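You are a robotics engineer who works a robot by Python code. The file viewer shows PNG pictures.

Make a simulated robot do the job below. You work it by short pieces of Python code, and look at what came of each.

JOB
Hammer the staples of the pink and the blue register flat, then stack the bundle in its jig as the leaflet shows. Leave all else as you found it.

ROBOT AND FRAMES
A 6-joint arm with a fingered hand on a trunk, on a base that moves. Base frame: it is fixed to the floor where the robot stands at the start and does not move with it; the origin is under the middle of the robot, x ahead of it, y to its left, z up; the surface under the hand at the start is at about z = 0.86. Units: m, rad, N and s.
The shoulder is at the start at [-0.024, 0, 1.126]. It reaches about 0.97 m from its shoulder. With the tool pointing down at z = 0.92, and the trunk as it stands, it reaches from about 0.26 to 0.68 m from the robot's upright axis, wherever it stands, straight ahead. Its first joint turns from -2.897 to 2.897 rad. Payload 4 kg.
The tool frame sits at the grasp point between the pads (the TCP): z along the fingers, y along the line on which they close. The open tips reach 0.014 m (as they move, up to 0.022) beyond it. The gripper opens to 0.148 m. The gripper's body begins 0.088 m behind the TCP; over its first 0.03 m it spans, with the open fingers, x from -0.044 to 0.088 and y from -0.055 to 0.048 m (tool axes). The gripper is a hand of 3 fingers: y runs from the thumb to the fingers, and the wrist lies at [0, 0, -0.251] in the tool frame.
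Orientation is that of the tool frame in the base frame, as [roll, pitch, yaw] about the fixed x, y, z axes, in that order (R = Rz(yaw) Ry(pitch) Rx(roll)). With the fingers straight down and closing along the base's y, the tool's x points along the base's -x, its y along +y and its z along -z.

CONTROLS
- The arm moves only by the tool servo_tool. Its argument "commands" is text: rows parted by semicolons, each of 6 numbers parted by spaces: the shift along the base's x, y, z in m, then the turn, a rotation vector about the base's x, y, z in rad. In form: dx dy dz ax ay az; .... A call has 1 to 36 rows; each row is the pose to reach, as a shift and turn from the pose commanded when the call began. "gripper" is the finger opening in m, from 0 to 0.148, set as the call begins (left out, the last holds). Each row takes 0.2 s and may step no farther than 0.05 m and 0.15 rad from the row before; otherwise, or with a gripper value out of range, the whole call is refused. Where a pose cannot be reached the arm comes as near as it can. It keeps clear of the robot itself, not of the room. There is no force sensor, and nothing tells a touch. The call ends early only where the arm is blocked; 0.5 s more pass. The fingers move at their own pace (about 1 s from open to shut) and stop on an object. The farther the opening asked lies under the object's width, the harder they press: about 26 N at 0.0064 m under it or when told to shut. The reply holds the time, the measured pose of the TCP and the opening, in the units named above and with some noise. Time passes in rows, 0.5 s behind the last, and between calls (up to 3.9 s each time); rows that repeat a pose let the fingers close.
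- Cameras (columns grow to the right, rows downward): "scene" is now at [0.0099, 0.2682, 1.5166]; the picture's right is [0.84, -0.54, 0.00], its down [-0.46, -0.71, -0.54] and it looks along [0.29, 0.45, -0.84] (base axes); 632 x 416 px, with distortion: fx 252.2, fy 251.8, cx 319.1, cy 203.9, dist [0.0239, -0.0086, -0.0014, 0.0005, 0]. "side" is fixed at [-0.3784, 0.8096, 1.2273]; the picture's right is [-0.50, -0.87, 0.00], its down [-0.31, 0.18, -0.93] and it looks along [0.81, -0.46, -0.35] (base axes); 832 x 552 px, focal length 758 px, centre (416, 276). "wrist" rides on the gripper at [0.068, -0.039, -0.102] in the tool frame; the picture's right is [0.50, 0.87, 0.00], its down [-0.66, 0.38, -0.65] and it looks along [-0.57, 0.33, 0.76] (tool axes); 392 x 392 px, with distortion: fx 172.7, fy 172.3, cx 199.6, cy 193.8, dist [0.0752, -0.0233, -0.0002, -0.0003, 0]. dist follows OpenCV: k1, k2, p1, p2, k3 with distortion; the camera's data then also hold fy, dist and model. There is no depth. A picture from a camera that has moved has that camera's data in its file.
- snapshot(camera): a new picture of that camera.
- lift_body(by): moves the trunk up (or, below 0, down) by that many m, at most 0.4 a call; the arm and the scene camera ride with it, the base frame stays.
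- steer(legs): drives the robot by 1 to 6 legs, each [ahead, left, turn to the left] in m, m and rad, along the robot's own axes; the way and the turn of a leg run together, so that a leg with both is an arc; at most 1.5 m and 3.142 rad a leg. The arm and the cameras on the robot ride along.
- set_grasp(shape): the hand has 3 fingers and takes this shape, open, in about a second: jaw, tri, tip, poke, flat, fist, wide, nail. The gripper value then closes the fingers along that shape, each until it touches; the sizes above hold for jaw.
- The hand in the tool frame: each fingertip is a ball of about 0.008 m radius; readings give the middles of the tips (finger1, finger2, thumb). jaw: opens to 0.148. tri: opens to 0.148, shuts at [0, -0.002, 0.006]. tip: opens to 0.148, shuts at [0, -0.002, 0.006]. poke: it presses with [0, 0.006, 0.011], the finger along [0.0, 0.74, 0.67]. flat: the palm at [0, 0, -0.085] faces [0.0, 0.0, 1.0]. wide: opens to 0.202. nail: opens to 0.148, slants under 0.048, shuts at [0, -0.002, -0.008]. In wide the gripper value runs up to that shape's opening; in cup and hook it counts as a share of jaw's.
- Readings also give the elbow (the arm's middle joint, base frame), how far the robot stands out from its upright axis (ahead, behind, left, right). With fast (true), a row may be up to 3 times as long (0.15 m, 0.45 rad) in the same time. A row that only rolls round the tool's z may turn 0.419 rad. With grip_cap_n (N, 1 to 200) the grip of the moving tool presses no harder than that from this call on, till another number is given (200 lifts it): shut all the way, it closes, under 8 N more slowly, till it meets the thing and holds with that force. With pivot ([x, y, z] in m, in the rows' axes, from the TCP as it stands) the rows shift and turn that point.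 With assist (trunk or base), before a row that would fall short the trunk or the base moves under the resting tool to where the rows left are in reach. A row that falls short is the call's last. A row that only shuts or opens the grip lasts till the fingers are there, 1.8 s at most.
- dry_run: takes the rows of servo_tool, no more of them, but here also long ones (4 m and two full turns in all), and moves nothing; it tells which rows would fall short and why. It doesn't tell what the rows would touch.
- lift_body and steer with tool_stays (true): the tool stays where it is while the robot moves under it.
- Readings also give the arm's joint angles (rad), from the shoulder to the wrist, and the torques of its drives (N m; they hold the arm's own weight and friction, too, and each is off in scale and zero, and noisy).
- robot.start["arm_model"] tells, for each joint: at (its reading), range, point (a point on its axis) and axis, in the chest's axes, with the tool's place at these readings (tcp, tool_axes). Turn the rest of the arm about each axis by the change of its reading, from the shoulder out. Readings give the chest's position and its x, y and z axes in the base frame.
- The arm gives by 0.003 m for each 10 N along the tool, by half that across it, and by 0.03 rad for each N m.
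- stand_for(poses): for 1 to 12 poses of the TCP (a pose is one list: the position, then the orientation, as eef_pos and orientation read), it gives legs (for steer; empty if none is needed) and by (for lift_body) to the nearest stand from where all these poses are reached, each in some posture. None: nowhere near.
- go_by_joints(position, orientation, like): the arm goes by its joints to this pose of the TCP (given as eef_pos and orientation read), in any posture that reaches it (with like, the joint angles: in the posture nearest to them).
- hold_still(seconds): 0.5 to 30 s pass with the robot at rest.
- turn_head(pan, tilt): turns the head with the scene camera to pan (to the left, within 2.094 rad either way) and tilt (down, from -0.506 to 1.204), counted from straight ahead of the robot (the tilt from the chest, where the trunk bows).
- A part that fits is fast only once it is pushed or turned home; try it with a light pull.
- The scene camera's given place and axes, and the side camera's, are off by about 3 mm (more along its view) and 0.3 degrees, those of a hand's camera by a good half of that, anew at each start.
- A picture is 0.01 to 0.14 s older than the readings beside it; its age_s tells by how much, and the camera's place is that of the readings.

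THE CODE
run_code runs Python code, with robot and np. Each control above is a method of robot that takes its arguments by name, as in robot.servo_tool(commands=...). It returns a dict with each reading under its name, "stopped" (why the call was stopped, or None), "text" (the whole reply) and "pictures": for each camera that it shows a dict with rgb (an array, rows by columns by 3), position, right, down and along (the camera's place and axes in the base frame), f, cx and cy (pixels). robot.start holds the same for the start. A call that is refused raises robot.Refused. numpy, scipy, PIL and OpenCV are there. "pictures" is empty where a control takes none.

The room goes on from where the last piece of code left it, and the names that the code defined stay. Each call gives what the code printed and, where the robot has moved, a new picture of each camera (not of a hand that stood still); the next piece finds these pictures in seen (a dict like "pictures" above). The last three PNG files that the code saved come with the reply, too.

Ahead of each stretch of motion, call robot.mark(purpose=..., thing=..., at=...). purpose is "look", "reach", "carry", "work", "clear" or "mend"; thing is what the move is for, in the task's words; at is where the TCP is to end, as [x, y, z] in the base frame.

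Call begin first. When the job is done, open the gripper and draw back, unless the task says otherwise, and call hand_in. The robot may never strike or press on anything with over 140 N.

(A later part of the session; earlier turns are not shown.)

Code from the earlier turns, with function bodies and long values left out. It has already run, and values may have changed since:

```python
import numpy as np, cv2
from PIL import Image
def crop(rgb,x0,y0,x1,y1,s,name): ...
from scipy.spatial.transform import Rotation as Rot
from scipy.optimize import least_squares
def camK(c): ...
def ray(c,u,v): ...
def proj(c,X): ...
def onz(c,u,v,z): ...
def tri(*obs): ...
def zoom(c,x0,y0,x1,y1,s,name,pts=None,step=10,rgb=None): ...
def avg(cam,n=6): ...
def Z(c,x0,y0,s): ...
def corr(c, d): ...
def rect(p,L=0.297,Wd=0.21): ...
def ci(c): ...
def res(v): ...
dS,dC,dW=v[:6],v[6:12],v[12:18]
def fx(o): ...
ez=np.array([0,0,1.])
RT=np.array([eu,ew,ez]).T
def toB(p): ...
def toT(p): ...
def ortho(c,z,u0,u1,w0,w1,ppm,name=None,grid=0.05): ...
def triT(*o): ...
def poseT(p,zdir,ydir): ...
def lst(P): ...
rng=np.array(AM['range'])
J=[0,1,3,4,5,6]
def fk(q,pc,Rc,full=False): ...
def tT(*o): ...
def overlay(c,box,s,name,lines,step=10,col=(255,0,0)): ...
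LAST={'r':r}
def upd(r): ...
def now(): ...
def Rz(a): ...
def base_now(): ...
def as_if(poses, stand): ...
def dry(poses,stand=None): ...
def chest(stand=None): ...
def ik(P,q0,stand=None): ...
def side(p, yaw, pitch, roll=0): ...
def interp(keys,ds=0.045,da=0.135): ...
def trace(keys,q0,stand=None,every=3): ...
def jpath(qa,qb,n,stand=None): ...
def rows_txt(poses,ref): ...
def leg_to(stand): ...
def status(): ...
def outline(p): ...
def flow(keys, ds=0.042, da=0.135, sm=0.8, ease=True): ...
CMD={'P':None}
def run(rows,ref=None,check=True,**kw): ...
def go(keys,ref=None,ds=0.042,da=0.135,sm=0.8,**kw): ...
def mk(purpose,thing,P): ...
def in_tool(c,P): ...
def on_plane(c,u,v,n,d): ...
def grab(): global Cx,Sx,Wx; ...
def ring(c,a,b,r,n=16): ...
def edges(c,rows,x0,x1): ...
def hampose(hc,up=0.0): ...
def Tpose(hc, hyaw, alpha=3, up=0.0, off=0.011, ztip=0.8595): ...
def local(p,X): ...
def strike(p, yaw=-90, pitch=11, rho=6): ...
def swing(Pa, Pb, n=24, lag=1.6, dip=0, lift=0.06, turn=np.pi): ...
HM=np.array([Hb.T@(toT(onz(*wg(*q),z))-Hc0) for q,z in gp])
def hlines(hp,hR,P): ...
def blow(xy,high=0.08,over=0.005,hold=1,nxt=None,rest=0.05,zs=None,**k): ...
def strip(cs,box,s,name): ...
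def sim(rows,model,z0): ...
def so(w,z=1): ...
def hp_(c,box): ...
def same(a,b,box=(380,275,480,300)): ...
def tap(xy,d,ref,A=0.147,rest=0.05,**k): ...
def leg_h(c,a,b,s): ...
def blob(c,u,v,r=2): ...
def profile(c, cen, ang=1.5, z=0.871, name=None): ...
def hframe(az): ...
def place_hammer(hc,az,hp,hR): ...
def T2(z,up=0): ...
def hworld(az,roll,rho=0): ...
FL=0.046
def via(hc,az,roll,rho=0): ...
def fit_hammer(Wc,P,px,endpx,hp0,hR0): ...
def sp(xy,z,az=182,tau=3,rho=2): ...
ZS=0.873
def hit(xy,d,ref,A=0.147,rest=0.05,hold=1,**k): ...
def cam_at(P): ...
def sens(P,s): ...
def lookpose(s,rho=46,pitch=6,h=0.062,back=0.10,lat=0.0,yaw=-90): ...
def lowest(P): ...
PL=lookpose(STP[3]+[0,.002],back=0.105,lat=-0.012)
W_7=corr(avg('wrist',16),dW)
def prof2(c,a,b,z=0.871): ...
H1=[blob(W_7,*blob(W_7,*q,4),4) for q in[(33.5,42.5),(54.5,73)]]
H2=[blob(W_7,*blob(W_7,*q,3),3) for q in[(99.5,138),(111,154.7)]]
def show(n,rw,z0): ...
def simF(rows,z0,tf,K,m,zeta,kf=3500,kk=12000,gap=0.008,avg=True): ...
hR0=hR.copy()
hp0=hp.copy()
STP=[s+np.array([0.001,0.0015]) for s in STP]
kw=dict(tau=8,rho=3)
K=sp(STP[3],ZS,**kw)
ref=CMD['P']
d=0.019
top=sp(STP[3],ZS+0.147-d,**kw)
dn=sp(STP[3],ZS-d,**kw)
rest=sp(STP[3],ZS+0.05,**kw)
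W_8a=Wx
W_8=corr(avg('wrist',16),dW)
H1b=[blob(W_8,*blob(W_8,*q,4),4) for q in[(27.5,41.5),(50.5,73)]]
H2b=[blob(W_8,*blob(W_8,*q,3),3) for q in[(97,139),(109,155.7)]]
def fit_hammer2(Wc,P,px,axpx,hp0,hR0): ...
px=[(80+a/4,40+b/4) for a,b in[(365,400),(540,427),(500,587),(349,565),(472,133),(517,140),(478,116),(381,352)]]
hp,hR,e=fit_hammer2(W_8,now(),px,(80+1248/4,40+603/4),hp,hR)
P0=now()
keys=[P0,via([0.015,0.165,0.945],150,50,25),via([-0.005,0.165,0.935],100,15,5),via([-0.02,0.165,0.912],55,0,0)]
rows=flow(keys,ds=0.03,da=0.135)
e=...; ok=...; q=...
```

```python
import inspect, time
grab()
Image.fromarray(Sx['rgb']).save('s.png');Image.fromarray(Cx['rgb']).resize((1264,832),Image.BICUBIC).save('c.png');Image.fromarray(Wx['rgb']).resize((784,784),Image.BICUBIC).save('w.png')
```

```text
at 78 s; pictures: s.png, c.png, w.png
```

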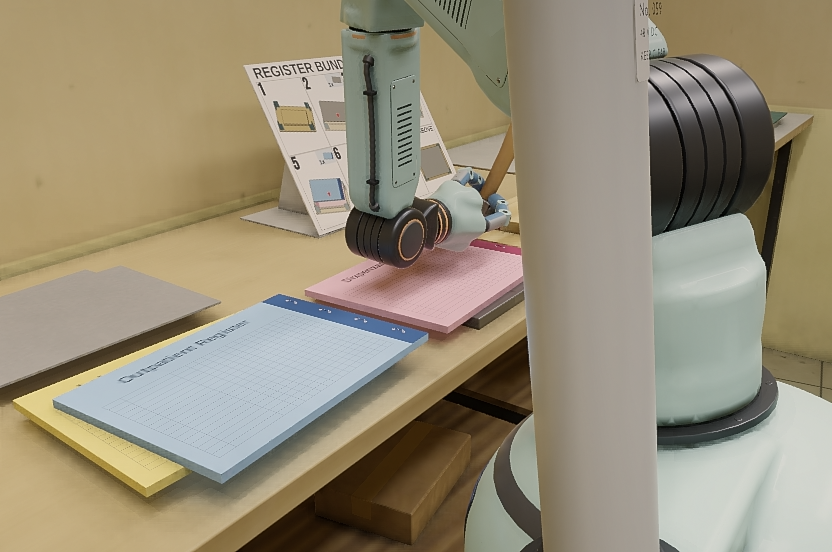

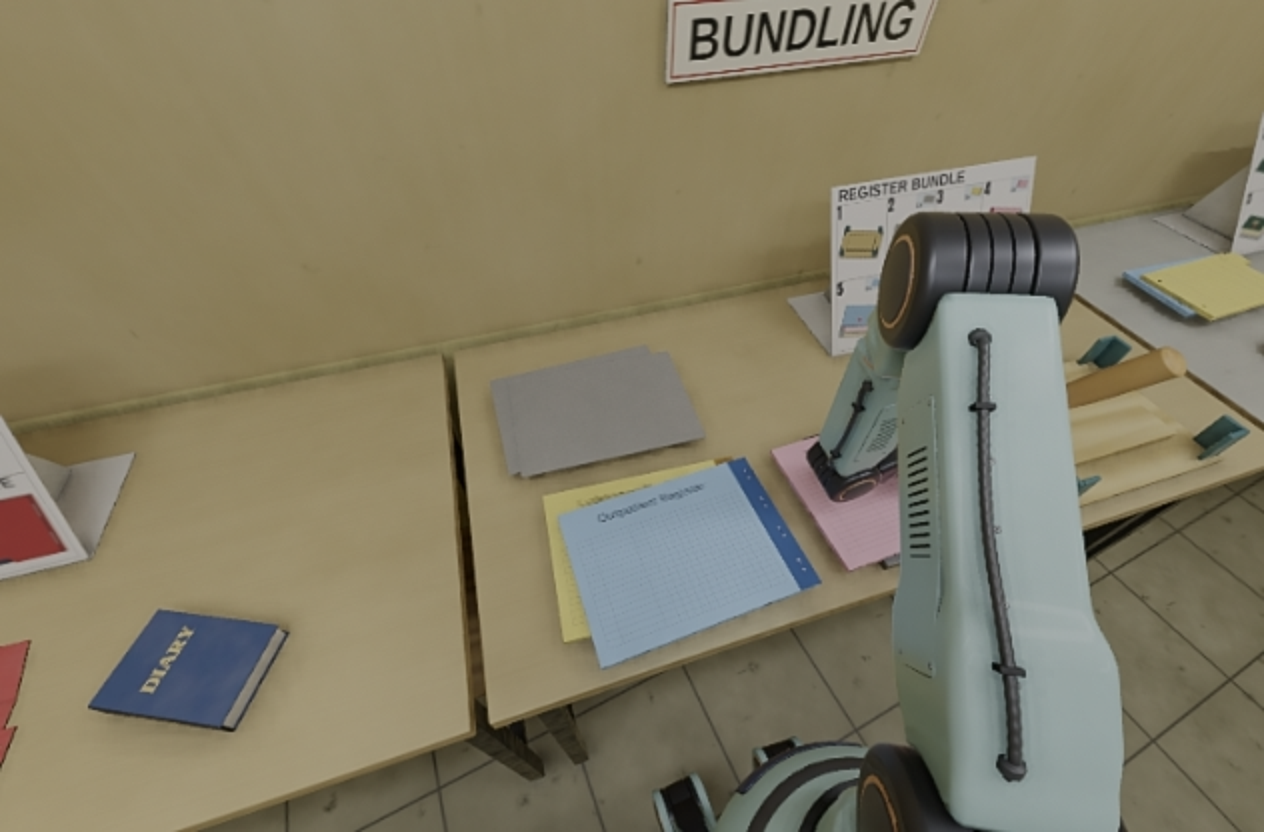

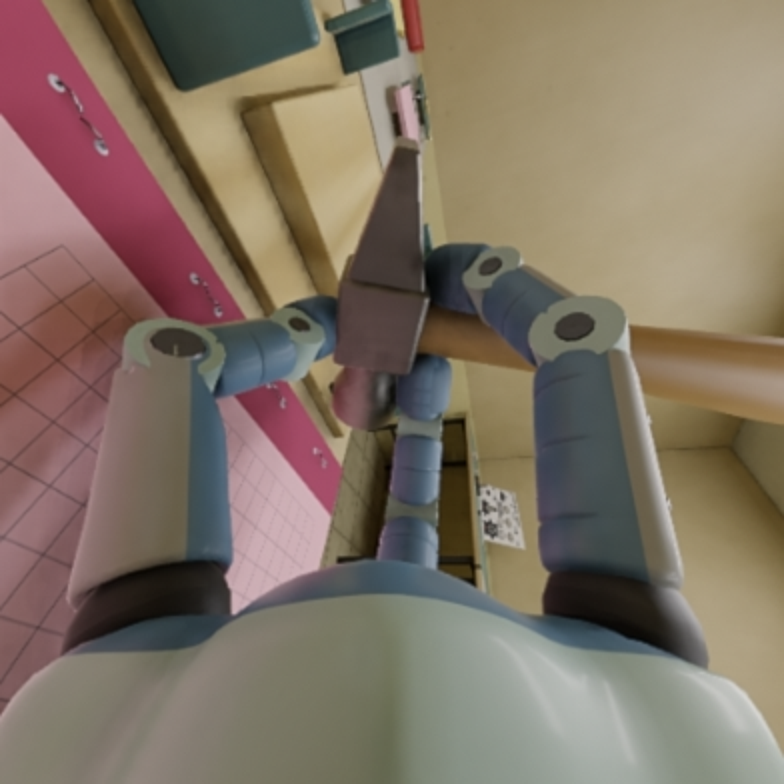

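```python
W8=corr(avg('wrist',24),dW)
ims=[]
for (x,y,r) in[(39,56,28),(102,147,18),(139,199,14),(160,229,12)]:
    ims.append(np.array(Image.fromarray(W8['rgb'][y-r:y+r,x-r:x+r]).resize((560,560),Image.LANCZOS).rotate(65+0,Image.BICUBIC)))
Image.fromarray(np.r_[np.concatenate(ims[:2],1),np.concatenate(ims[2:],1)]).save('a.png')
S8=corr(avg('side',16),dS)
zoom(S8,260,280,440,360,7,'b.png')
zoom(S8,10,340,190,420,7,'c.png')
```

```text
at 78 s; pictures: a.png, b.png, c.png
```

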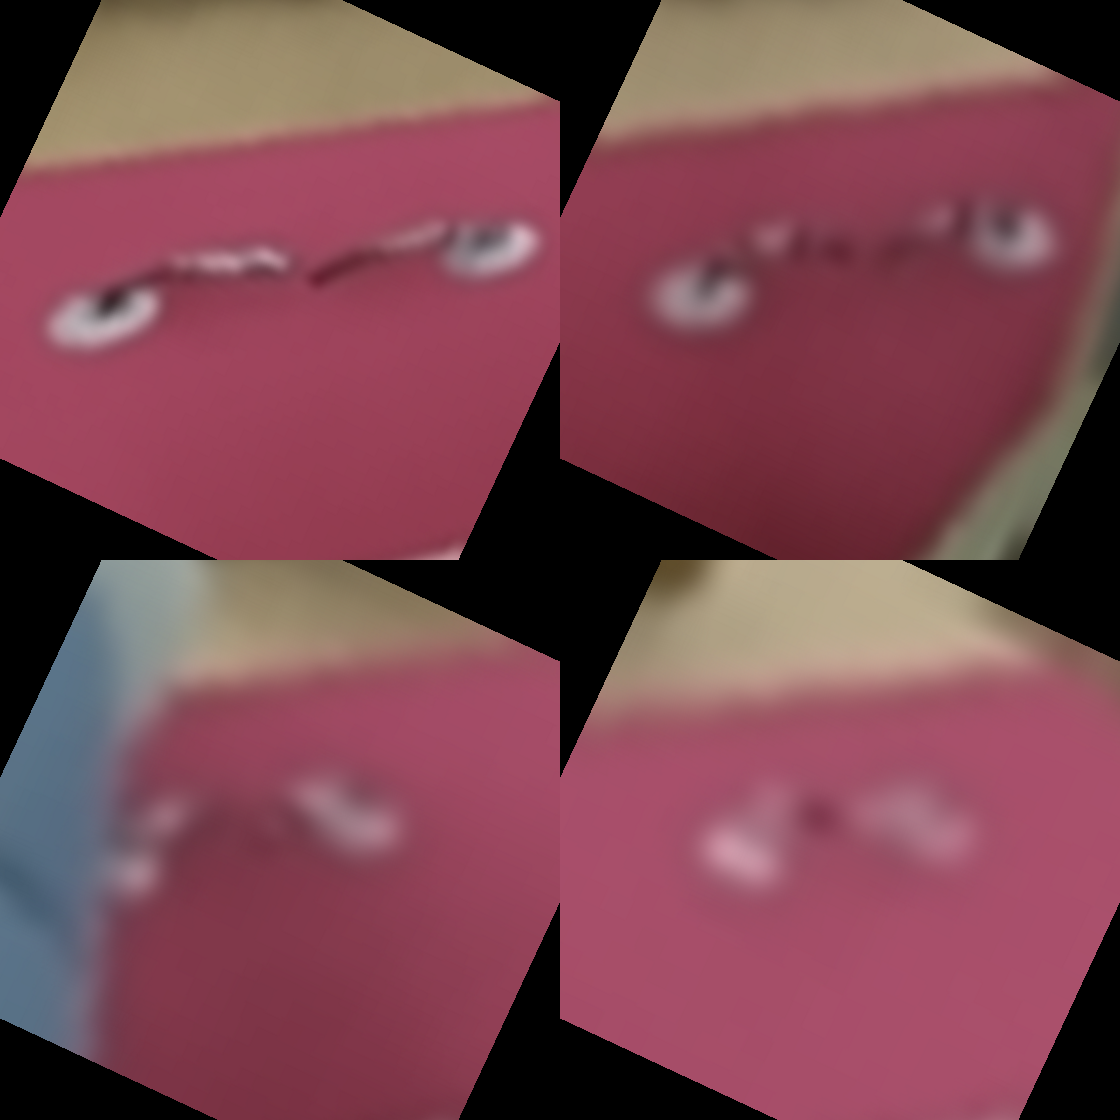

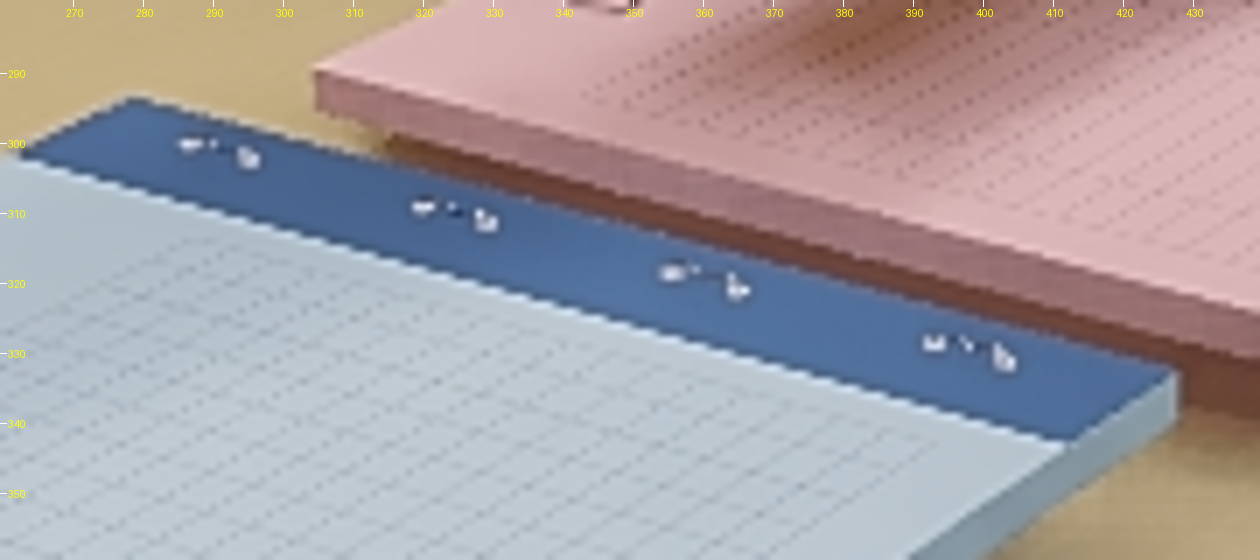

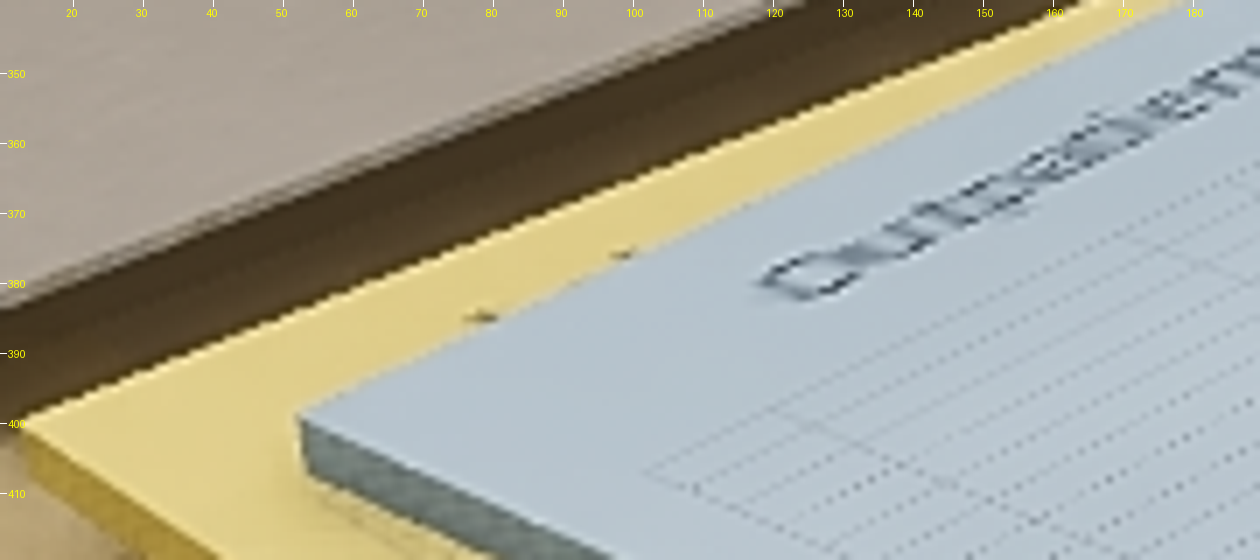

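```python
for k,v in list(globals().items()):
    if isinstance(v,dict) and 'rgb' in v and 'position' in v:
        print(k,v['rgb'].shape,toT(np.array(v['position'])).round(3),(RT.T@np.array(v['along'])).round(2))
c=W8
pairs=[]
for s in STP[::-1]:
    a=proj(c,toB(np.array([[s[0],s[1]+0.007,0.871],[s[0],s[1]-0.007,0.871]])));print(a.round(1))
zoom(c,10,25,130,175,7,'a.png')
```

```text
S0 (552, 832, 3) [-0.894 -0.391  1.227] [ 0.76  0.54 -0.36]
C0 (416, 632, 3) [-0.239 -0.266  1.517] [-0.29  0.45 -0.84]
W0 (392, 392, 3) [ 0.034 -0.057  1.208] [-0.06  0.65 -0.76]
S (552, 832, 3) [-0.893 -0.388  1.224] [ 0.76  0.54 -0.35]
C (416, 632, 3) [-0.239 -0.265  1.514] [-0.29  0.45 -0.85]
W (392, 392, 3) [ 0.033 -0.057  1.208] [-0.06  0.65 -0.76]
C1raw (416, 632, 3) [-0.167 -0.276  1.507] [ 0.24  0.33 -0.91]
C1 (416, 632, 3) [-0.166 -0.277  1.504] [ 0.24  0.33 -0.92]
C2 (416, 632, 3) [-0.589 -0.151  1.525] [ 0.19  0.63 -0.76]
W2 (392, 392, 3) [-0.515  0.115  1.207] [-0.33  0.57 -0.76]
S2 (552, 832, 3) [-0.893 -0.388  1.224] [ 0.76  0.54 -0.35]
S3 (552, 832, 3) [-0.893 -0.388  1.224] [ 0.76  0.54 -0.35]
W3 (392, 392, 3) [-0.286  0.524  1.034] [ 0.39 -0.6  -0.7 ]
C3 (416, 632, 3) [-0.589 -0.151  1.525] [ 0.19  0.63 -0.76]
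Wt (392, 392, 3) [ 0.063 -0.343 -0.102] [-0.54 -0.38  0.76]
St (552, 832, 3) [ 0.13  -1.421 -0.361] [-0.36  0.82  0.45]
Sx (552, 832, 3) [-0.893 -0.388  1.224] [ 0.76  0.54 -0.35]
Cx (416, 632, 3) [-0.589 -0.151  1.525] [ 0.19  0.63 -0.76]
Wx (392, 392, 3) [-0.064  0.211  0.963] [ 0.74 -0.63 -0.23]
Wg (392, 392, 3) [-0.314  0.359  0.964] [ 0.61  0.3  -0.73]
W_before (392, 392, 3) [-0.048  0.259  1.051] [ 0.64 -0.38 -0.67]
W_1 (392, 392, 3) [-0.046  0.262  1.046] [ 0.64 -0.41 -0.66]
S_1 (552, 832, 3) [-0.893 -0.388  1.224] [ 0.76  0.54 -0.35]
Wy (392, 392, 3) [-0.043  0.266  1.123] [ 0.63 -0.41 -0.66]
W_2 (392, 392, 3) [-0.043  0.259  1.051] [ 0.63 -0.41 -0.66]
S_2 (552, 832, 3) [-0.893 -0.388  1.224] [ 0.76  0.54 -0.35]
W_3 (392, 392, 3) [-0.043  0.266  1.123] [ 0.63 -0.41 -0.66]
S_3 (552, 832, 3) [-0.893 -0.388  1.224] [ 0.76  0.54 -0.35]
W_4 (392, 392, 3) [-0.054  0.261  1.037] [ 0.68 -0.46 -0.57]
c (392, 392, 3) [-0.045  0.262  1.063] [ 0.56 -0.42 -0.72]
S_4 (552, 832, 3) [-0.893 -0.388  1.224] [ 0.76  0.54 -0.35]
W_5 (392, 392, 3) [-0.004  0.132  1.004] [-0.21  0.47 -0.86]
Wg2 (392, 392, 3) [-0.003  0.084  0.978] [-0.23  0.75 -0.62]
W_6 (392, 392, 3) [-0.045  0.262  1.063] [ 0.56 -0.42 -0.72]
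W_7 (392, 392, 3) [-0.062  0.212  0.962] [ 0.74 -0.63 -0.24]
W_8a (392, 392, 3) [-0.033  0.267  1.058] [ 0.53 -0.44 -0.73]
W_8 (392, 392, 3) [-0.064  0.211  0.963] [ 0.74 -0.63 -0.23]
W8 (392, 392, 3) [-0.064  0.211  0.963] [ 0.74 -0.63 -0.23]
S8 (552, 832, 3) [-0.893 -0.388  1.224] [ 0.76  0.54 -0.35]
[[25.7 38.8]
 [48.7 73.2]]
[[ 93.3 136.3]
 [105.9 154.7]]
[[131.5 190.9]
 [138.9 202.1]]
[[154.7 224.8]
 [159.7 232.6]]
at 78 s; pictures: a.png
```

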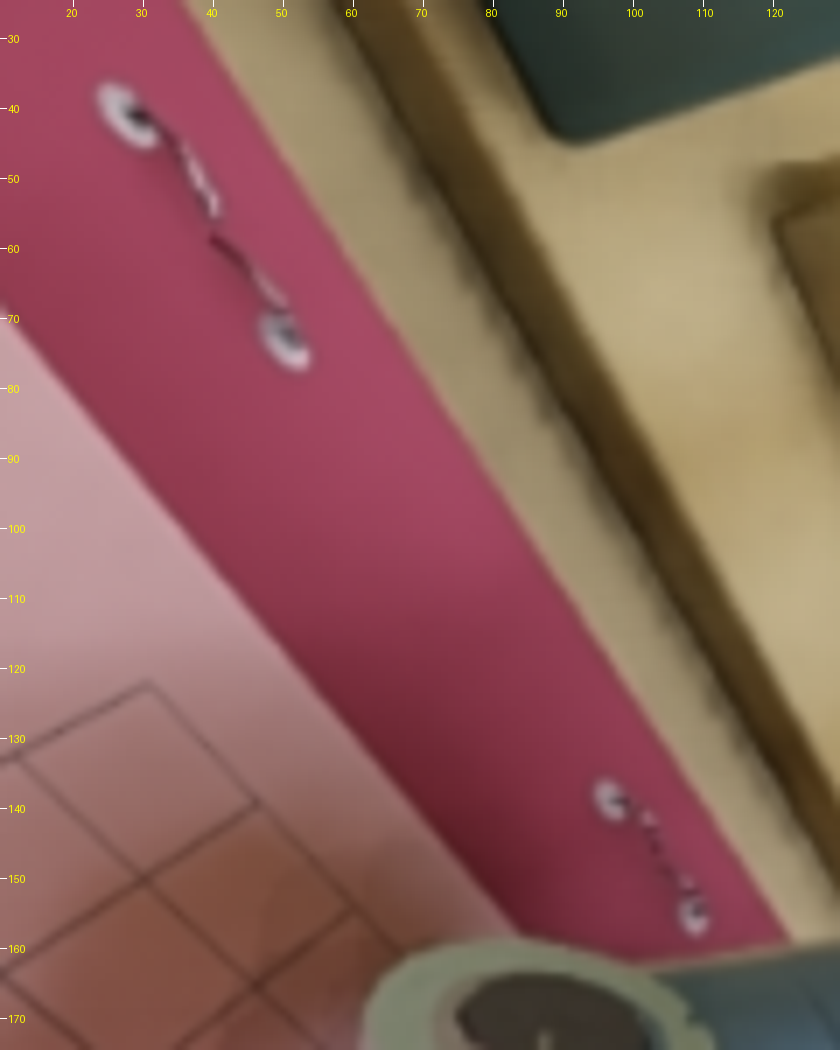

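```python
def stp_prof(c,s,r=3,half=0.007,z=0.871,d=(0,1)):
    d=np.array(d,float)
    a=proj(c,toB(np.array([[s[0]+d[0]*half,s[1]+d[1]*half,z],[s[0]-d[0]*half,s[1]-d[1]*half,z]])))
    o=[]
    for u,v in a:
        for _ in range(3): u,v=blob(c,u,v,r)
        o.append((u,v))
    return prof2(c,o[0],o[1],z)
R_=[]
for c in (W_7,W8):
    R_.append(np.concatenate([stp_prof(c,STP[3],5),stp_prof(c,STP[2],3),stp_prof(c,STP[1],2)],0))
Image.fromarray(np.concatenate(R_,1)).save('a.png')
```

```text
[0.045  0.2227 0.871 ] 0.0136
[0.0463 0.1718 0.871 ] 0.0145
[0.0488 0.1219 0.871 ] 0.0141
[0.0424 0.2218 0.871 ] 0.0139
[0.0446 0.1709 0.871 ] 0.0138
[0.0456 0.1234 0.871 ] 0.0209
at 78 s; pictures: a.png
```

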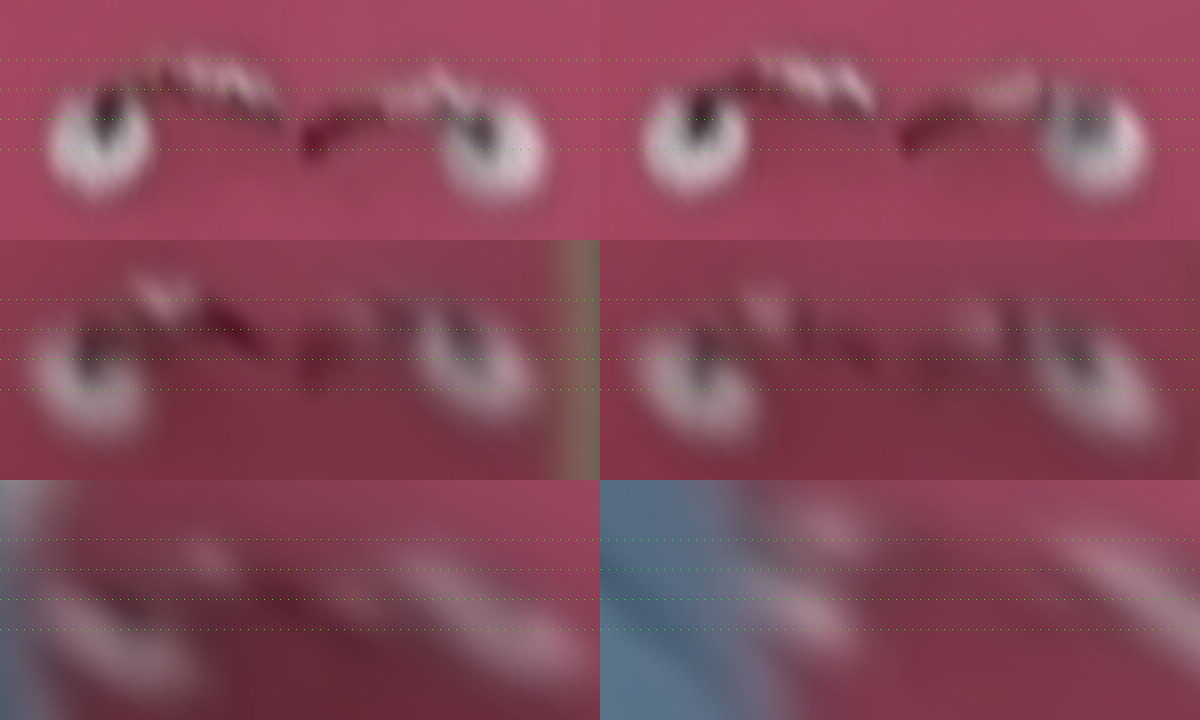

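```python
print(rng.round(3)); print(LAST['r']['text'][:1500])
def drum(s=0.122,th=34,y0=0.002):
    t=np.radians(th); h=np.array([0,np.sin(t),-np.cos(t)]); f=np.array([0,np.cos(t),np.sin(t)])
    return np.array([0,y0,0.006])-s*h,np.array([f,h,np.cross(f,h)]).T
def viaG(G,hc,az,roll,rho=0):
    R=hworld(az,roll,rho)@G[1].T; return toB(hc)-R@G[0],R
q0=np.array(LAST['r']['joint angles']); print(q0)
def chain(poses,q,stand=None,pr=False):
    Q=[];E=[]
    for P in poses:
        q,e=ik(P,q,stand); Q.append(q);E.append(e)
    Q=np.array(Q); 
    return Q,max(E)
P0=CMD['P']
for az in (150,165,180,195):
    hc=[-0.03,0.11,0.8838]
    ks=[P0,via([0.02,0.13,0.97],180,60,25),via([hc[0],hc[1],0.92],az,0),via(hc,az,0)]
    Q,e=chain(flow(ks),q0); print('lay',az,Q[-1].round(2),round(e,4))
    G=drum()
    Pp=viaG(G,hc,az,0)
    for qs in (Q[-1],[-1.5,0.8,0,1.5,1.5,1.5,0],[-1.5,0.8,0,1.5,-1.5,1.5,0],[-1.5,0.8,0,1.5,-1.5,1.5,2.5],[-1.5,0.8,0,1.5,1.5,1.5,-2.5]):
        q,e=ik(Pp,np.array(qs,float)); print('   pick',q.round(2),round(e,4))
```

```text
[[-2.862  2.862]
 [-1.466  2.059]
 [ 0.     0.   ]
 [ 0.035  2.566]
 [-2.862  2.862]
 [-2.007  2.007]
 [-3.002  3.002]]
time: 77.6
eef_pos: [0.4898, 0.1896, 0.9346]
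orientation: [1.709, -0.758, 0.337]
gripper_width: 0.0337
shape: jaw
fingertips: [[0.0332, -0.0003, 0.0062], [0.0046, 0.0104, -0.003], [-0.0001, -0.0268, 0.0041]]
joint angles: [0.463, 0.871, 0.0, 2.053, -2.014, 1.374, -2.443]
joint torques: [1.58, -20.18, -0.25, -4.13, -0.09, 2.14, -0.01]
elbow: [0.3151, 0.4378, 1.2987]
joints allow a turn about the tool's z of: [5.411, -0.524]
trunk travel left (down, up): [-0.275, 0.042]
robot x, y, heading: [0.0032, 0.4467, 0.44]
stands out: [0.442, 0.278, 0.353, 0.46]
chest position: [-0.0466, 0.423, 1.129]
chest axes: [[0.8984, 0.4188, -0.1323], [-0.4225, 0.9064, 0.0002], [0.12, 0.0557, 0.9912]]
head pan, tilt: [-0.3, 0.852]
[ 0.463  0.871  0.     2.053 -2.014  1.374 -2.443]
lay 150 [ 0.76  0.54  0.    1.9   0.03  0.58 -3.  ] 0.084
   pick [ 1.16  0.13  0.    2.16  1.11  0.86 -3.  ] 1.004
   pick [1.56 1.19 0.   2.14 1.48 1.69 1.37] 0.0
   pick [-1.7   2.06  0.    2.57 -1.34  1.12  3.  ] 0.5267
   pick [-1.7   2.06  0.    2.57 -1.34  1.12  3.  ] 0.5267
   pick [ 1.16  0.13  0.    2.16  1.11  0.86 -3.  ] 1.004
lay 165 [ 0.71  0.52  0.    1.98 -0.17  0.48 -3.  ] 0.1835
   pick [ 1.45  1.88  0.    0.03  1.6   2.01 -3.  ] 0.486
   pick [1.56 1.2  0.   1.86 1.26 1.72 1.6 ] 0.0
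   pick [-1.67  2.06  0.    2.57 -1.35  1.26  3.  ] 0.7042
   pick [-1.67  2.06  0.    2.57 -1.35  1.26  3.  ] 0.7042
   pick [ 1.45  1.88  0.    0.03  1.6   2.01 -3.  ] 0.486
lay 180 [ 0.69  0.51  0.    2.11 -0.43  0.31 -3.  ] 0.2488
   pick [ 1.51  1.27  0.    1.53 -2.05 -1.85 -1.34] 0.0
   pick [1.51 1.27 0.   1.53 1.09 1.85 1.8 ] 0.0
   pick [-1.65  2.06  0.    2.57 -1.37  1.38  3.  ] 0.8783
   pick [-1.65  2.06  0.    2.57 -1.37  1.38  3.  ] 0.8783
   pick [ 1.4   1.85  0.    0.03  1.58  2.01 -3.  ] 0.4552
lay 195 [ 0.74  0.51  0.    2.22 -0.76  0.11 -3.  ] 0.2417
   pick [ 1.44  1.37  0.    1.18 -2.16 -2.01 -1.19] 0.017
   pick [1.44 1.37 0.   1.18 0.98 2.01 1.95] 0.0172
   pick [-1.65  2.06  0.    2.57 -1.39  1.5   3.  ] 1.0427
   pick [-1.65  2.06  0.    2.57 -1.39  1.5   3.  ] 1.0427
   pick [ 1.35  1.83  0.    0.03  1.57  2.01 -3.  ] 0.4639
at 78 s; pictures: none, as the robot has not moved
```

```python
FLn=FL; print(FL)
def face(G,xy,z,az=180,tau=0,rho=0):
    F=hworld(az,90-tau,rho); R=F@G[1].T
    return toB([xy[0],xy[1],z])-R@(G[0]+FL*G[1][:,0]),R
G=drum()
P=face(G,STP[3],0.873); print(toT(P[0]),RT.T@P[1])
def wind(G,xy,az,k):
    return face(G,xy,0.873+0.2*k,az,0,3-np.degrees(0.44)*k)
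for stand in (None,(-0.30,-0.45,0),(0.0,-0.55,0),(0.3,-0.5,0)):
  print('stand',stand)
  for az in (135,150,165,180,210):
    out=[]
    for s in (STP[0],STP[3]):
        for qs in ([1.,1,0,2,1.5,1.2,2.6],[1.,1,0,2,-1.5,1.2,-2.6]):
            q,e=ik(wind(G,s,az,0),np.array(qs,float),stand)
            Q,e=chain([wind(G,s,az,k) for k in (-0.2,0,0.5,1,1.4)],q,stand)
            if e<0.003: out.append('%s dq %s max q7 %.2f q6 %.2f'%(Q[1].round(2),(Q[3]-Q[1]).round(2),np.abs(Q[:,6]).max(),Q[:,5].max()))
    print(' az',az); [print('    ',o) for o in out]
```

```text
0.046
[0.042      0.09694416 0.92401323] [[ 1.00000000e+00 -2.06585202e-16 -2.57724623e-17]
 [-1.26904491e-16 -5.59192903e-01  8.29037573e-01]
 [-2.22044605e-16 -8.29037573e-01 -5.59192903e-01]]
stand None
 az 135
 az 150
     [1.03 0.51 0.   2.4  2.5  0.86 0.23] dq [ 0.12 -0.18  0.    0.16 -0.02  0.43 -0.02] max q7 0.25 q6 1.43
     [ 1.03  0.51  0.    2.4  -0.64 -0.86 -2.91] dq [ 0.12 -0.18  0.    0.16 -0.02 -0.43 -0.02] max q7 2.93 q6 -0.76
 az 165
     [1.6  0.62 0.   2.29 1.65 1.02 0.31] dq [ 0.17 -0.11  0.    0.03 -0.05  0.46  0.03] max q7 0.37 q6 1.65
     [ 1.6   0.62  0.    2.29 -1.5  -1.02 -2.84] dq [ 0.17 -0.11  0.    0.03 -0.05 -0.46  0.03] max q7 2.84 q6 -0.93
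     [1.21 0.59 0.   2.22 1.98 0.89 0.38] dq [ 0.15 -0.14  0.    0.11  0.02  0.44 -0.02] max q7 0.41 q6 1.49
     [ 1.21  0.59  0.    2.22 -1.16 -0.89 -2.76] dq [ 0.15 -0.14  0.    0.11  0.02 -0.44 -0.02] max q7 2.79 q6 -0.80
 az 180
     [1.62 0.73 0.   2.01 1.31 1.12 0.46] dq [ 0.14 -0.07  0.   -0.02  0.06  0.47  0.03] max q7 0.52 q6 1.76
     [ 1.62  0.73  0.    2.01 -1.83 -1.12 -2.68] dq [ 0.14 -0.07  0.   -0.02  0.06 -0.47  0.03] max q7 2.68 q6 -1.02
     [1.3  0.7  0.   1.96 1.55 0.99 0.56] dq [ 0.14 -0.1   0.    0.05  0.1   0.44 -0.03] max q7 0.58 q6 1.59
     [ 1.3   0.7   0.    1.96 -1.59 -0.99 -2.58] dq [ 0.14 -0.1   0.    0.05  0.1  -0.44 -0.03] max q7 2.62 q6 -0.90
 az 210
     [1.3  1.01 0.   1.24 1.03 1.39 0.81] dq [ 0.09 -0.01  0.   -0.09  0.27  0.41  0.08] max q7 0.95 q6 1.92
     [ 1.3   1.01  0.    1.24 -2.11 -1.39 -2.33] dq [ 0.09 -0.01  0.   -0.09  0.27 -0.41  0.08] max q7 2.33 q6 -1.29
stand (-0.3, -0.45, 0)
 az 135
     [ 0.34  0.47  0.    2.37 -2.66  0.74 -0.06] dq [-0.08 -0.19  0.    0.17  0.06  0.43 -0.02] max q7 0.10 q6 1.31
     [ 0.23  0.64  0.    1.89  0.91 -0.53  2.68] dq [-0.07 -0.17  0.    0.18 -0.16 -0.45  0.15] max q7 2.84 q6 -0.44
     [ 0.23  0.64  0.    1.89 -2.23  0.53 -0.46] dq [-0.07 -0.17  0.    0.18 -0.16  0.45  0.15] max q7 0.55 q6 1.13
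 az 150
 az 165
     [0.82 0.51 0.   2.33 2.42 0.82 0.26] dq [ 0.11 -0.17  0.    0.16 -0.    0.44 -0.02] max q7 0.29 q6 1.40
     [ 0.82  0.51  0.    2.33 -0.72 -0.82 -2.88] dq [ 0.11 -0.17  0.    0.16 -0.   -0.44 -0.02] max q7 2.90 q6 -0.72
     [0.58 0.63 0.   1.95 2.54 0.55 0.39] dq [ 0.05 -0.17  0.    0.2   0.14  0.45 -0.13] max q7 0.47 q6 1.15
     [ 0.58  0.63  0.    1.95 -0.6  -0.55 -2.75] dq [ 0.05 -0.17  0.    0.2   0.14 -0.45 -0.13] max q7 2.89 q6 -0.45
 az 180
     [0.98 0.6  0.   2.14 1.9  0.87 0.45] dq [ 0.14 -0.13  0.    0.1   0.05  0.44 -0.04] max q7 0.48 q6 1.47
     [ 0.98  0.6   0.    2.14 -1.24 -0.87 -2.69] dq [ 0.14 -0.13  0.    0.1   0.05 -0.44 -0.04] max q7 2.74 q6 -0.78
     [0.73 0.7  0.   1.79 1.94 0.68 0.7 ] dq [ 0.09 -0.15  0.    0.16  0.24  0.42 -0.19] max q7 0.79 q6 1.24
     [ 0.73  0.71  0.    1.79 -1.21 -0.68 -2.45] dq [ 0.09 -0.15  0.    0.16  0.24 -0.42 -0.19] max q7 2.65 q6 -0.59
 az 210
     [1.07 0.86 0.   1.52 1.19 1.19 0.76] dq [ 0.11 -0.05  0.   -0.02  0.22  0.42 -0.01] max q7 0.79 q6 1.74
     [ 1.07  0.86  0.    1.52 -1.95 -1.19 -2.38] dq [ 0.11 -0.05  0.   -0.02  0.22 -0.42 -0.01] max q7 2.40 q6 -1.10
     [0.87 1.03 0.   1.09 1.19 1.14 1.09] dq [ 0.09 -0.08  0.    0.06  0.34  0.31 -0.1 ] max q7 1.14 q6 1.55
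     [ 0.87  1.03  0.    1.09 -1.95 -1.14 -2.05] dq [ 0.09 -0.08  0.    0.06  0.34 -0.31 -0.1 ] max q7 2.15 q6 -1.07
stand (0.0, -0.55, 0)
 az 135
     [-0.41  0.61  0.    1.97  1.53 -0.88  2.58] dq [-0.13 -0.12  0.    0.07 -0.11 -0.45  0.05] max q7 2.64 q6 -0.79
     [-0.41  0.61  0.    1.97 -1.61  0.88 -0.56] dq [-0.13 -0.12  0.    0.07 -0.11  0.45  0.05] max q7 0.59 q6 1.48
     [-0.32  0.85  0.    1.39  1.76 -0.85  2.13] dq [-0.09 -0.12  0.    0.12 -0.35 -0.35  0.21] max q7 2.36 q6 -0.78
     [-0.32  0.85  0.    1.39 -1.39  0.85 -1.01] dq [-0.09 -0.12  0.    0.12 -0.35  0.35  0.21] max q7 1.10 q6 1.32
 az 150
     [-0.31  0.51  0.    2.22  1.04 -0.79  2.81] dq [-0.13 -0.16  0.    0.13 -0.01 -0.45  0.02] max q7 2.84 q6 -0.69
     [-0.31  0.51  0.    2.22 -2.1   0.79 -0.33] dq [-0.13 -0.16  0.    0.13 -0.01  0.45  0.02] max q7 0.36 q6 1.39
     [-0.23  0.72  0.    1.7   1.31 -0.62  2.38] dq [-0.08 -0.15  0.    0.17 -0.29 -0.41  0.24] max q7 2.63 q6 -0.54
     [-0.23  0.72  0.    1.7  -1.84  0.62 -0.76] dq [-0.08 -0.15  0.    0.17 -0.29  0.41  0.24] max q7 0.88 q6 1.18
 az 165
     [-0.12  0.46  0.    2.37 -2.69  0.77 -0.11] dq [-0.08 -0.19  0.    0.17  0.03  0.43 -0.  ] max q7 0.13 q6 1.34
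     [-0.09  0.64  0.    1.87  0.64 -0.48  2.76] dq [-0.05 -0.18  0.    0.2  -0.15 -0.46  0.14] max q7 2.91 q6 -0.38
 az 180
 az 210
     [0.5  0.57 0.   2.1  1.83 0.84 0.46] dq [ 0.13 -0.13  0.    0.1   0.07  0.45 -0.04] max q7 0.49 q6 1.45
     [ 0.5   0.57  0.    2.1  -1.31 -0.84 -2.68] dq [ 0.13 -0.13  0.    0.1   0.07 -0.45 -0.04] max q7 2.72 q6 -0.75
     [0.37 0.77 0.   1.59 1.64 0.71 0.88] dq [ 0.09 -0.14  0.    0.15  0.32  0.39 -0.23] max q7 0.99 q6 1.24
     [ 0.37  0.77  0.    1.59 -1.5  -0.71 -2.27] dq [ 0.09 -0.14  0.    0.15  0.32 -0.39 -0.23] max q7 2.52 q6 -0.64
stand (0.3, -0.5, 0)
 az 135
     [-0.92  0.92  0.    1.35  2.05 -1.28  2.32] dq [-0.1  -0.04  0.   -0.05 -0.26 -0.4  -0.02] max q7 2.33 q6 -1.18
     [-0.92  0.92  0.    1.35 -1.1   1.28 -0.82] dq [-0.1  -0.04  0.   -0.05 -0.26  0.4  -0.02] max q7 0.89 q6 1.80
     [-0.76  1.27  0.    0.55  2.09 -1.36  1.85] dq [-0.09 -0.06  0.    0.01 -0.4  -0.22  0.03] max q7 1.89 q6 -1.32
     [-0.76  1.27  0.    0.55 -1.05  1.36 -1.29] dq [-0.09 -0.06  0.    0.01 -0.4   0.22  0.03] max q7 1.33 q6 1.64
 az 150
     [-0.92  0.75  0.    1.73  1.79 -1.06  2.45] dq [-0.12 -0.08  0.    0.02 -0.18 -0.43  0.04] max q7 2.49 q6 -0.97
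     [-0.92  0.75  0.    1.73 -1.35  1.06 -0.69] dq [-0.12 -0.08  0.    0.02 -0.18  0.43  0.04] max q7 0.73 q6 1.63
     [-0.73  0.95  0.    1.24  1.85 -1.    2.08] dq [-0.1  -0.1   0.    0.09 -0.34 -0.33  0.16] max q7 2.25 q6 -0.94
     [-0.73  0.95  0.    1.24 -1.29  1.   -1.06] dq [-0.1  -0.1   0.    0.09 -0.34  0.33  0.16] max q7 1.13 q6 1.44
 az 165
     [-0.87  0.62  0.    2.03  1.43 -0.9   2.62] dq [-0.13 -0.12  0.    0.08 -0.09 -0.44  0.05] max q7 2.66 q6 -0.81
     [-0.87  0.62  0.    2.03 -1.72  0.9  -0.53] dq [-0.13 -0.12  0.    0.08 -0.09  0.44  0.05] max q7 0.56 q6 1.50
     [-0.67  0.78  0.    1.6   1.5  -0.75  2.27] dq [-0.1  -0.13  0.    0.14 -0.3  -0.39  0.21] max q7 2.50 q6 -0.68
     [-0.67  0.78  0.    1.6  -1.65  0.75 -0.87] dq [-0.1  -0.13  0.    0.14 -0.3   0.39  0.21] max q7 0.97 q6 1.28
 az 180
     [-0.55  0.67  0.    1.83  0.97 -0.58  2.54] dq [-0.07 -0.16  0.    0.18 -0.22 -0.44  0.19] max q7 2.75 q6 -0.49
 az 210
     [-0.21  0.63  0.    1.9   2.6   0.48  0.27] dq [ 0.04 -0.18  0.    0.2   0.1   0.46 -0.1 ] max q7 0.34 q6 1.09
     [-0.21  0.63  0.    1.9  -0.54 -0.48 -2.87] dq [ 0.04 -0.18  0.    0.2   0.1  -0.46 -0.1 ] max q7 2.97 q6 -0.37
at 78 s; pictures: none, as the robot has not moved
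```

```python
P0=CMD['P']
HC=[-0.04,0.096]; AZ=170
k1=via([-0.01,0.13,0.975],50,0)
qa,e=ik(k1,np.array([0.6,0.6,0,1.9,0,0.5,-1.8])); print(qa.round(2),e)
# first part: orientation by joint interpolation
pc,Rc=chest(None)
h0=toT(P0[0]+P0[1]@hp); print(h0)
ks=[P0]
for s in np.linspace(0,1,9)[1:]:
    q=q0+(qa-q0)*s; p,R=fk(q,pc,Rc)
    pe,Re=fk(qa,pc,Rc); ps,Rs_=fk(q0,pc,Rc)
    R=Rot.from_rotvec((1-s)*Rot.from_matrix(P0[1]@Rs_.T).as_rotvec()).as_matrix()@R
    hc=h0+(np.array([-0.01,0.13,0.975])-h0)*s+ez*0.03*np.sin(np.pi*s)
    ks.append((toB(hc)-R@hp,R))
rows1=flow(ks,ds=0.045,da=0.145,sm=0.4)
# second part: pure rolls about the tool's z
Pend=via([HC[0],HC[1],0.905],AZ,0)
Pa=rows1[-1]
n=16; w_=np.ones(n); w_[[0,-1]]=0.4; w_[[1,-2]]=0.8; sA=np.cumsum(w_)/w_.sum()
rows2=[(Pa[0],Pa[1]@Rz(np.radians(240)*s)) for s in sA]
print(toT(rows2[-1][0]+rows2[-1][1]@hp),RT.T@rows2[-1][1]@hR)
Q,e=chain(rows1+rows2,q0); print(len(rows1),e)
for P,q in list(zip(rows1+rows2,Q))[::2]:
    print(q.round(2),toT(P[0]+P[1]@hp).round(3),toT(P[0]+P[1]@(hp+0.255*hR[:,1])).round(3),lowest(P))
Q2,e=chain(flow([rows2[-1],Pend]),Q[-1]);print(Q2[-1].round(2),e)
print(dry(rows1))
```

```text
[ 0.83  0.51  0.    1.62  0.1   0.91 -1.41] 8.912185504863984e-07
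[0.04108498 0.15517835 0.93007202]
[0.01025044 0.1549325  0.97519482] [[-0.98441877 -0.17421885 -0.02382171]
 [ 0.17340241 -0.9843019   0.03288418]
 [-0.02917679  0.02824106  0.99917524]]
25 3.336831859712278e-07
[ 0.45  0.87  0.    2.02 -1.94  1.36 -2.43] [0.04  0.155 0.933] [0.053 0.039 1.16 ] (np.float64(0.901), np.float64(0.8882))
[ 0.41  0.85  0.    1.9  -1.67  1.34 -2.41] [0.035 0.153 0.945] [ 2.200e-02 -1.000e-03  1.148e+00] (np.float64(0.9073), np.float64(0.9067))
[ 0.4   0.85  0.    1.77 -1.43  1.35 -2.39] [0.031 0.151 0.956] [-0.018 -0.031  1.128] (np.float64(0.9138), np.float64(0.9178))
[ 0.41  0.84  0.    1.64 -1.23  1.38 -2.35] [0.027 0.148 0.966] [-0.064 -0.048  1.101] (np.float64(0.9209), np.float64(0.9223))
[ 0.43  0.84  0.    1.51 -1.05  1.41 -2.29] [0.023 0.146 0.974] [-0.111 -0.049  1.07 ] (np.float64(0.9275), np.float64(0.9284))
[ 0.46  0.83  0.    1.41 -0.88  1.44 -2.19] [0.019 0.144 0.98 ] [-0.155 -0.034  1.037] (np.float64(0.9336), np.float64(0.9358))
[ 0.5   0.82  0.    1.33 -0.73  1.45 -2.08] [0.014 0.142 0.984] [-0.194 -0.003  1.005] (np.float64(0.9386), np.float64(0.9449))
[ 0.55  0.79  0.    1.29 -0.59  1.44 -1.95] [0.01  0.14  0.986] [-0.225  0.04   0.978] (np.float64(0.9436), np.float64(0.9554))
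[ 0.6   0.75  0.    1.3  -0.45  1.39 -1.81] [0.006 0.137 0.986] [-0.244  0.093  0.957] (np.float64(0.9482), np.float64(0.9664))
[ 0.66  0.69  0.    1.34 -0.31  1.3  -1.67] [0.002 0.135 0.984] [-0.25   0.151  0.947] (np.float64(0.9526), np.float64(0.9779))
[ 0.72  0.63  0.    1.42 -0.17  1.18 -1.54] [-0.003  0.133  0.981] [-0.244  0.209  0.947] (np.float64(0.9567), np.float64(0.9889))
[ 0.79  0.56  0.    1.53 -0.02  1.03 -1.45] [-0.007  0.131  0.978] [-0.226  0.261  0.96 ] (np.float64(0.9598), np.float64(0.9985))
[ 0.83  0.51  0.    1.62  0.1   0.91 -1.41] [-0.01   0.13   0.975] [-0.205  0.294  0.975] (np.float64(0.9616), np.float64(1.0044))
[ 0.83  0.51  0.    1.62  0.1   0.91 -1.06] [-0.016  0.132  0.975] [-0.144  0.353  0.976] (np.float64(0.9618), np.float64(1.0048))
[ 0.83  0.51  0.    1.62  0.1   0.91 -0.48] [-0.024  0.14   0.975] [-0.009  0.394  0.978] (np.float64(0.9619), np.float64(1.0053))
[0.83 0.51 0.   1.62 0.1  0.91 0.1 ] [-0.026  0.15   0.974] [0.127 0.355 0.982] (np.float64(0.9618), np.float64(1.0054))
[0.83 0.51 0.   1.62 0.1  0.91 0.69] [-0.021  0.16   0.974] [0.218 0.247 0.985] (np.float64(0.9615), np.float64(1.0052))
[0.83 0.51 0.   1.62 0.1  0.91 1.27] [-0.013  0.166  0.975] [0.235 0.107 0.986] (np.float64(0.9611), np.float64(1.0047))
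[0.83 0.51 0.   1.62 0.1  0.91 1.85] [-0.002  0.166  0.975] [ 0.173 -0.019  0.986] (np.float64(0.9607), np.float64(1.004))
[0.83 0.51 0.   1.62 0.1  0.91 2.43] [0.007 0.16  0.975] [ 0.051 -0.091  0.984] (np.float64(0.9605), np.float64(1.0034))
[0.83 0.51 0.   1.62 0.1  0.91 2.78] [0.01  0.155 0.975] [-0.034 -0.096  0.982] (np.float64(0.9605), np.float64(1.0031))
[0.86 0.47 0.   1.96 0.21 0.61 2.64] 3.1548437140040565e-07
every row is in reach
fingertips at the last pose, as now bent (base frame): [[0.457, 0.249, 0.974], [0.487, 0.242, 0.983], [0.469, 0.209, 0.977]]
at 78 s; pictures: scene, wrist, side
```

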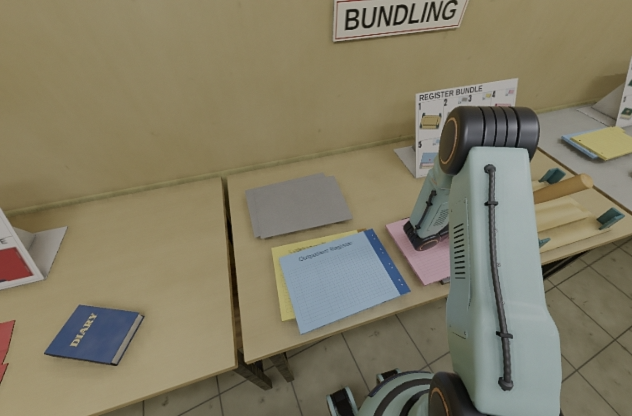

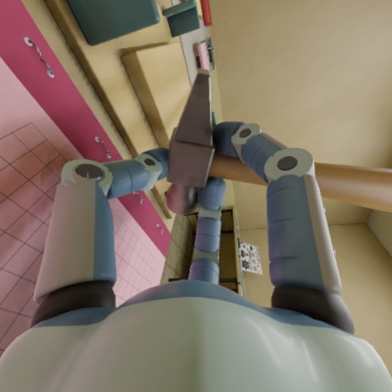

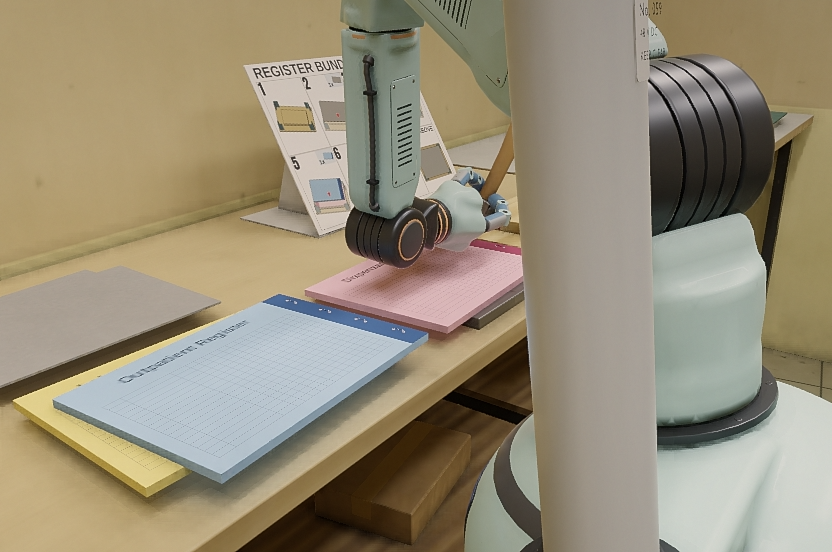

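```python
hm=np.array([-0.04,0.095,0.968])
k1=via(hm,50,0); qa,e=ik(k1,qa)
ks=[P0]
ps,Rs_=fk(q0,pc,Rc)
for s in np.linspace(0,1,9)[1:]:
    q=q0+(qa-q0)*s; p,R=fk(q,pc,Rc)
    R=Rot.from_rotvec((1-s)*Rot.from_matrix(P0[1]@Rs_.T).as_rotvec()).as_matrix()@R
    hc=h0+(hm-h0)*s+ez*0.03*np.sin(np.pi*s)
    ks.append((toB(hc)-R@hp,R))
rows1=flow(ks,ds=0.045,da=0.145,sm=0.4); Pa=rows1[-1]
rows2=[(Pa[0],Pa[1]@Rz(np.radians(240)*s)) for s in sA]
Pend=via([HC[0],HC[1],0.897],AZ,0)
rows3=flow([rows2[-1],Pend],ds=0.03)
Q,e=chain(rows1+rows2+rows3,q0); print(len(rows1),e,Q[-1].round(2),min(toT(P[0]+P[1]@(hp+0.255*hR[:,1]))[2] for P in rows1))
mk("mend","hammer",Pend)
r=run(rows1,P0)
if r is not None and not r['stopped']:
    r=run(rows2+rows3,Pa)
grab(); zoom(Wx,100,40,340,280,4,'w.png')
overlay(Wx,(0,0,392,392),3,'w2.png',hlines(hp,hR,now()),step=20)
```

```text
25 3.8842697403202767e-07 [0.86 0.49 0.   1.97 0.21 0.6  2.64] 0.9463233242530817
t 83.1 stopped None | TCP [-0.0371  0.1138  0.976 ] z [ 0.025 -0.014 -1.   ] y [-0.497  0.868 -0.025] | grip 0.0336 [[0.0249, 0.0069, 0.0072], [-0.005, 0.0098, 0.0024], [-0.0001, -0.0268, 0.0041]]
  base [-0.404 -0.197] 0.006 q [0.843, 0.421, 0.0, 1.81, 0.099, 0.817, -1.422] tau [2.49, -18.37, -0.53, -8.0, 0.1, 0.01, -0.06] chest z 1.129
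t 87.7 stopped None | TCP [-0.0578  0.0879  0.9057] z [ 0.001  0.018 -1.   ] y [-0.502 -0.865 -0.016] | grip 0.0336 [[0.0249, 0.0072, 0.0064], [-0.0051, 0.0091, 0.0023], [0.0004, -0.0278, 0.0045]]
  base [-0.404 -0.197] 0.006 q [0.859, 0.487, 0.0, 1.967, 0.204, 0.597, 2.648] tau [2.15, -17.88, -0.38, -6.73, -0.2, 0.1, 0.01] chest z 1.129
at 88 s; pictures: scene, wrist, side, w.png, w2.png
```

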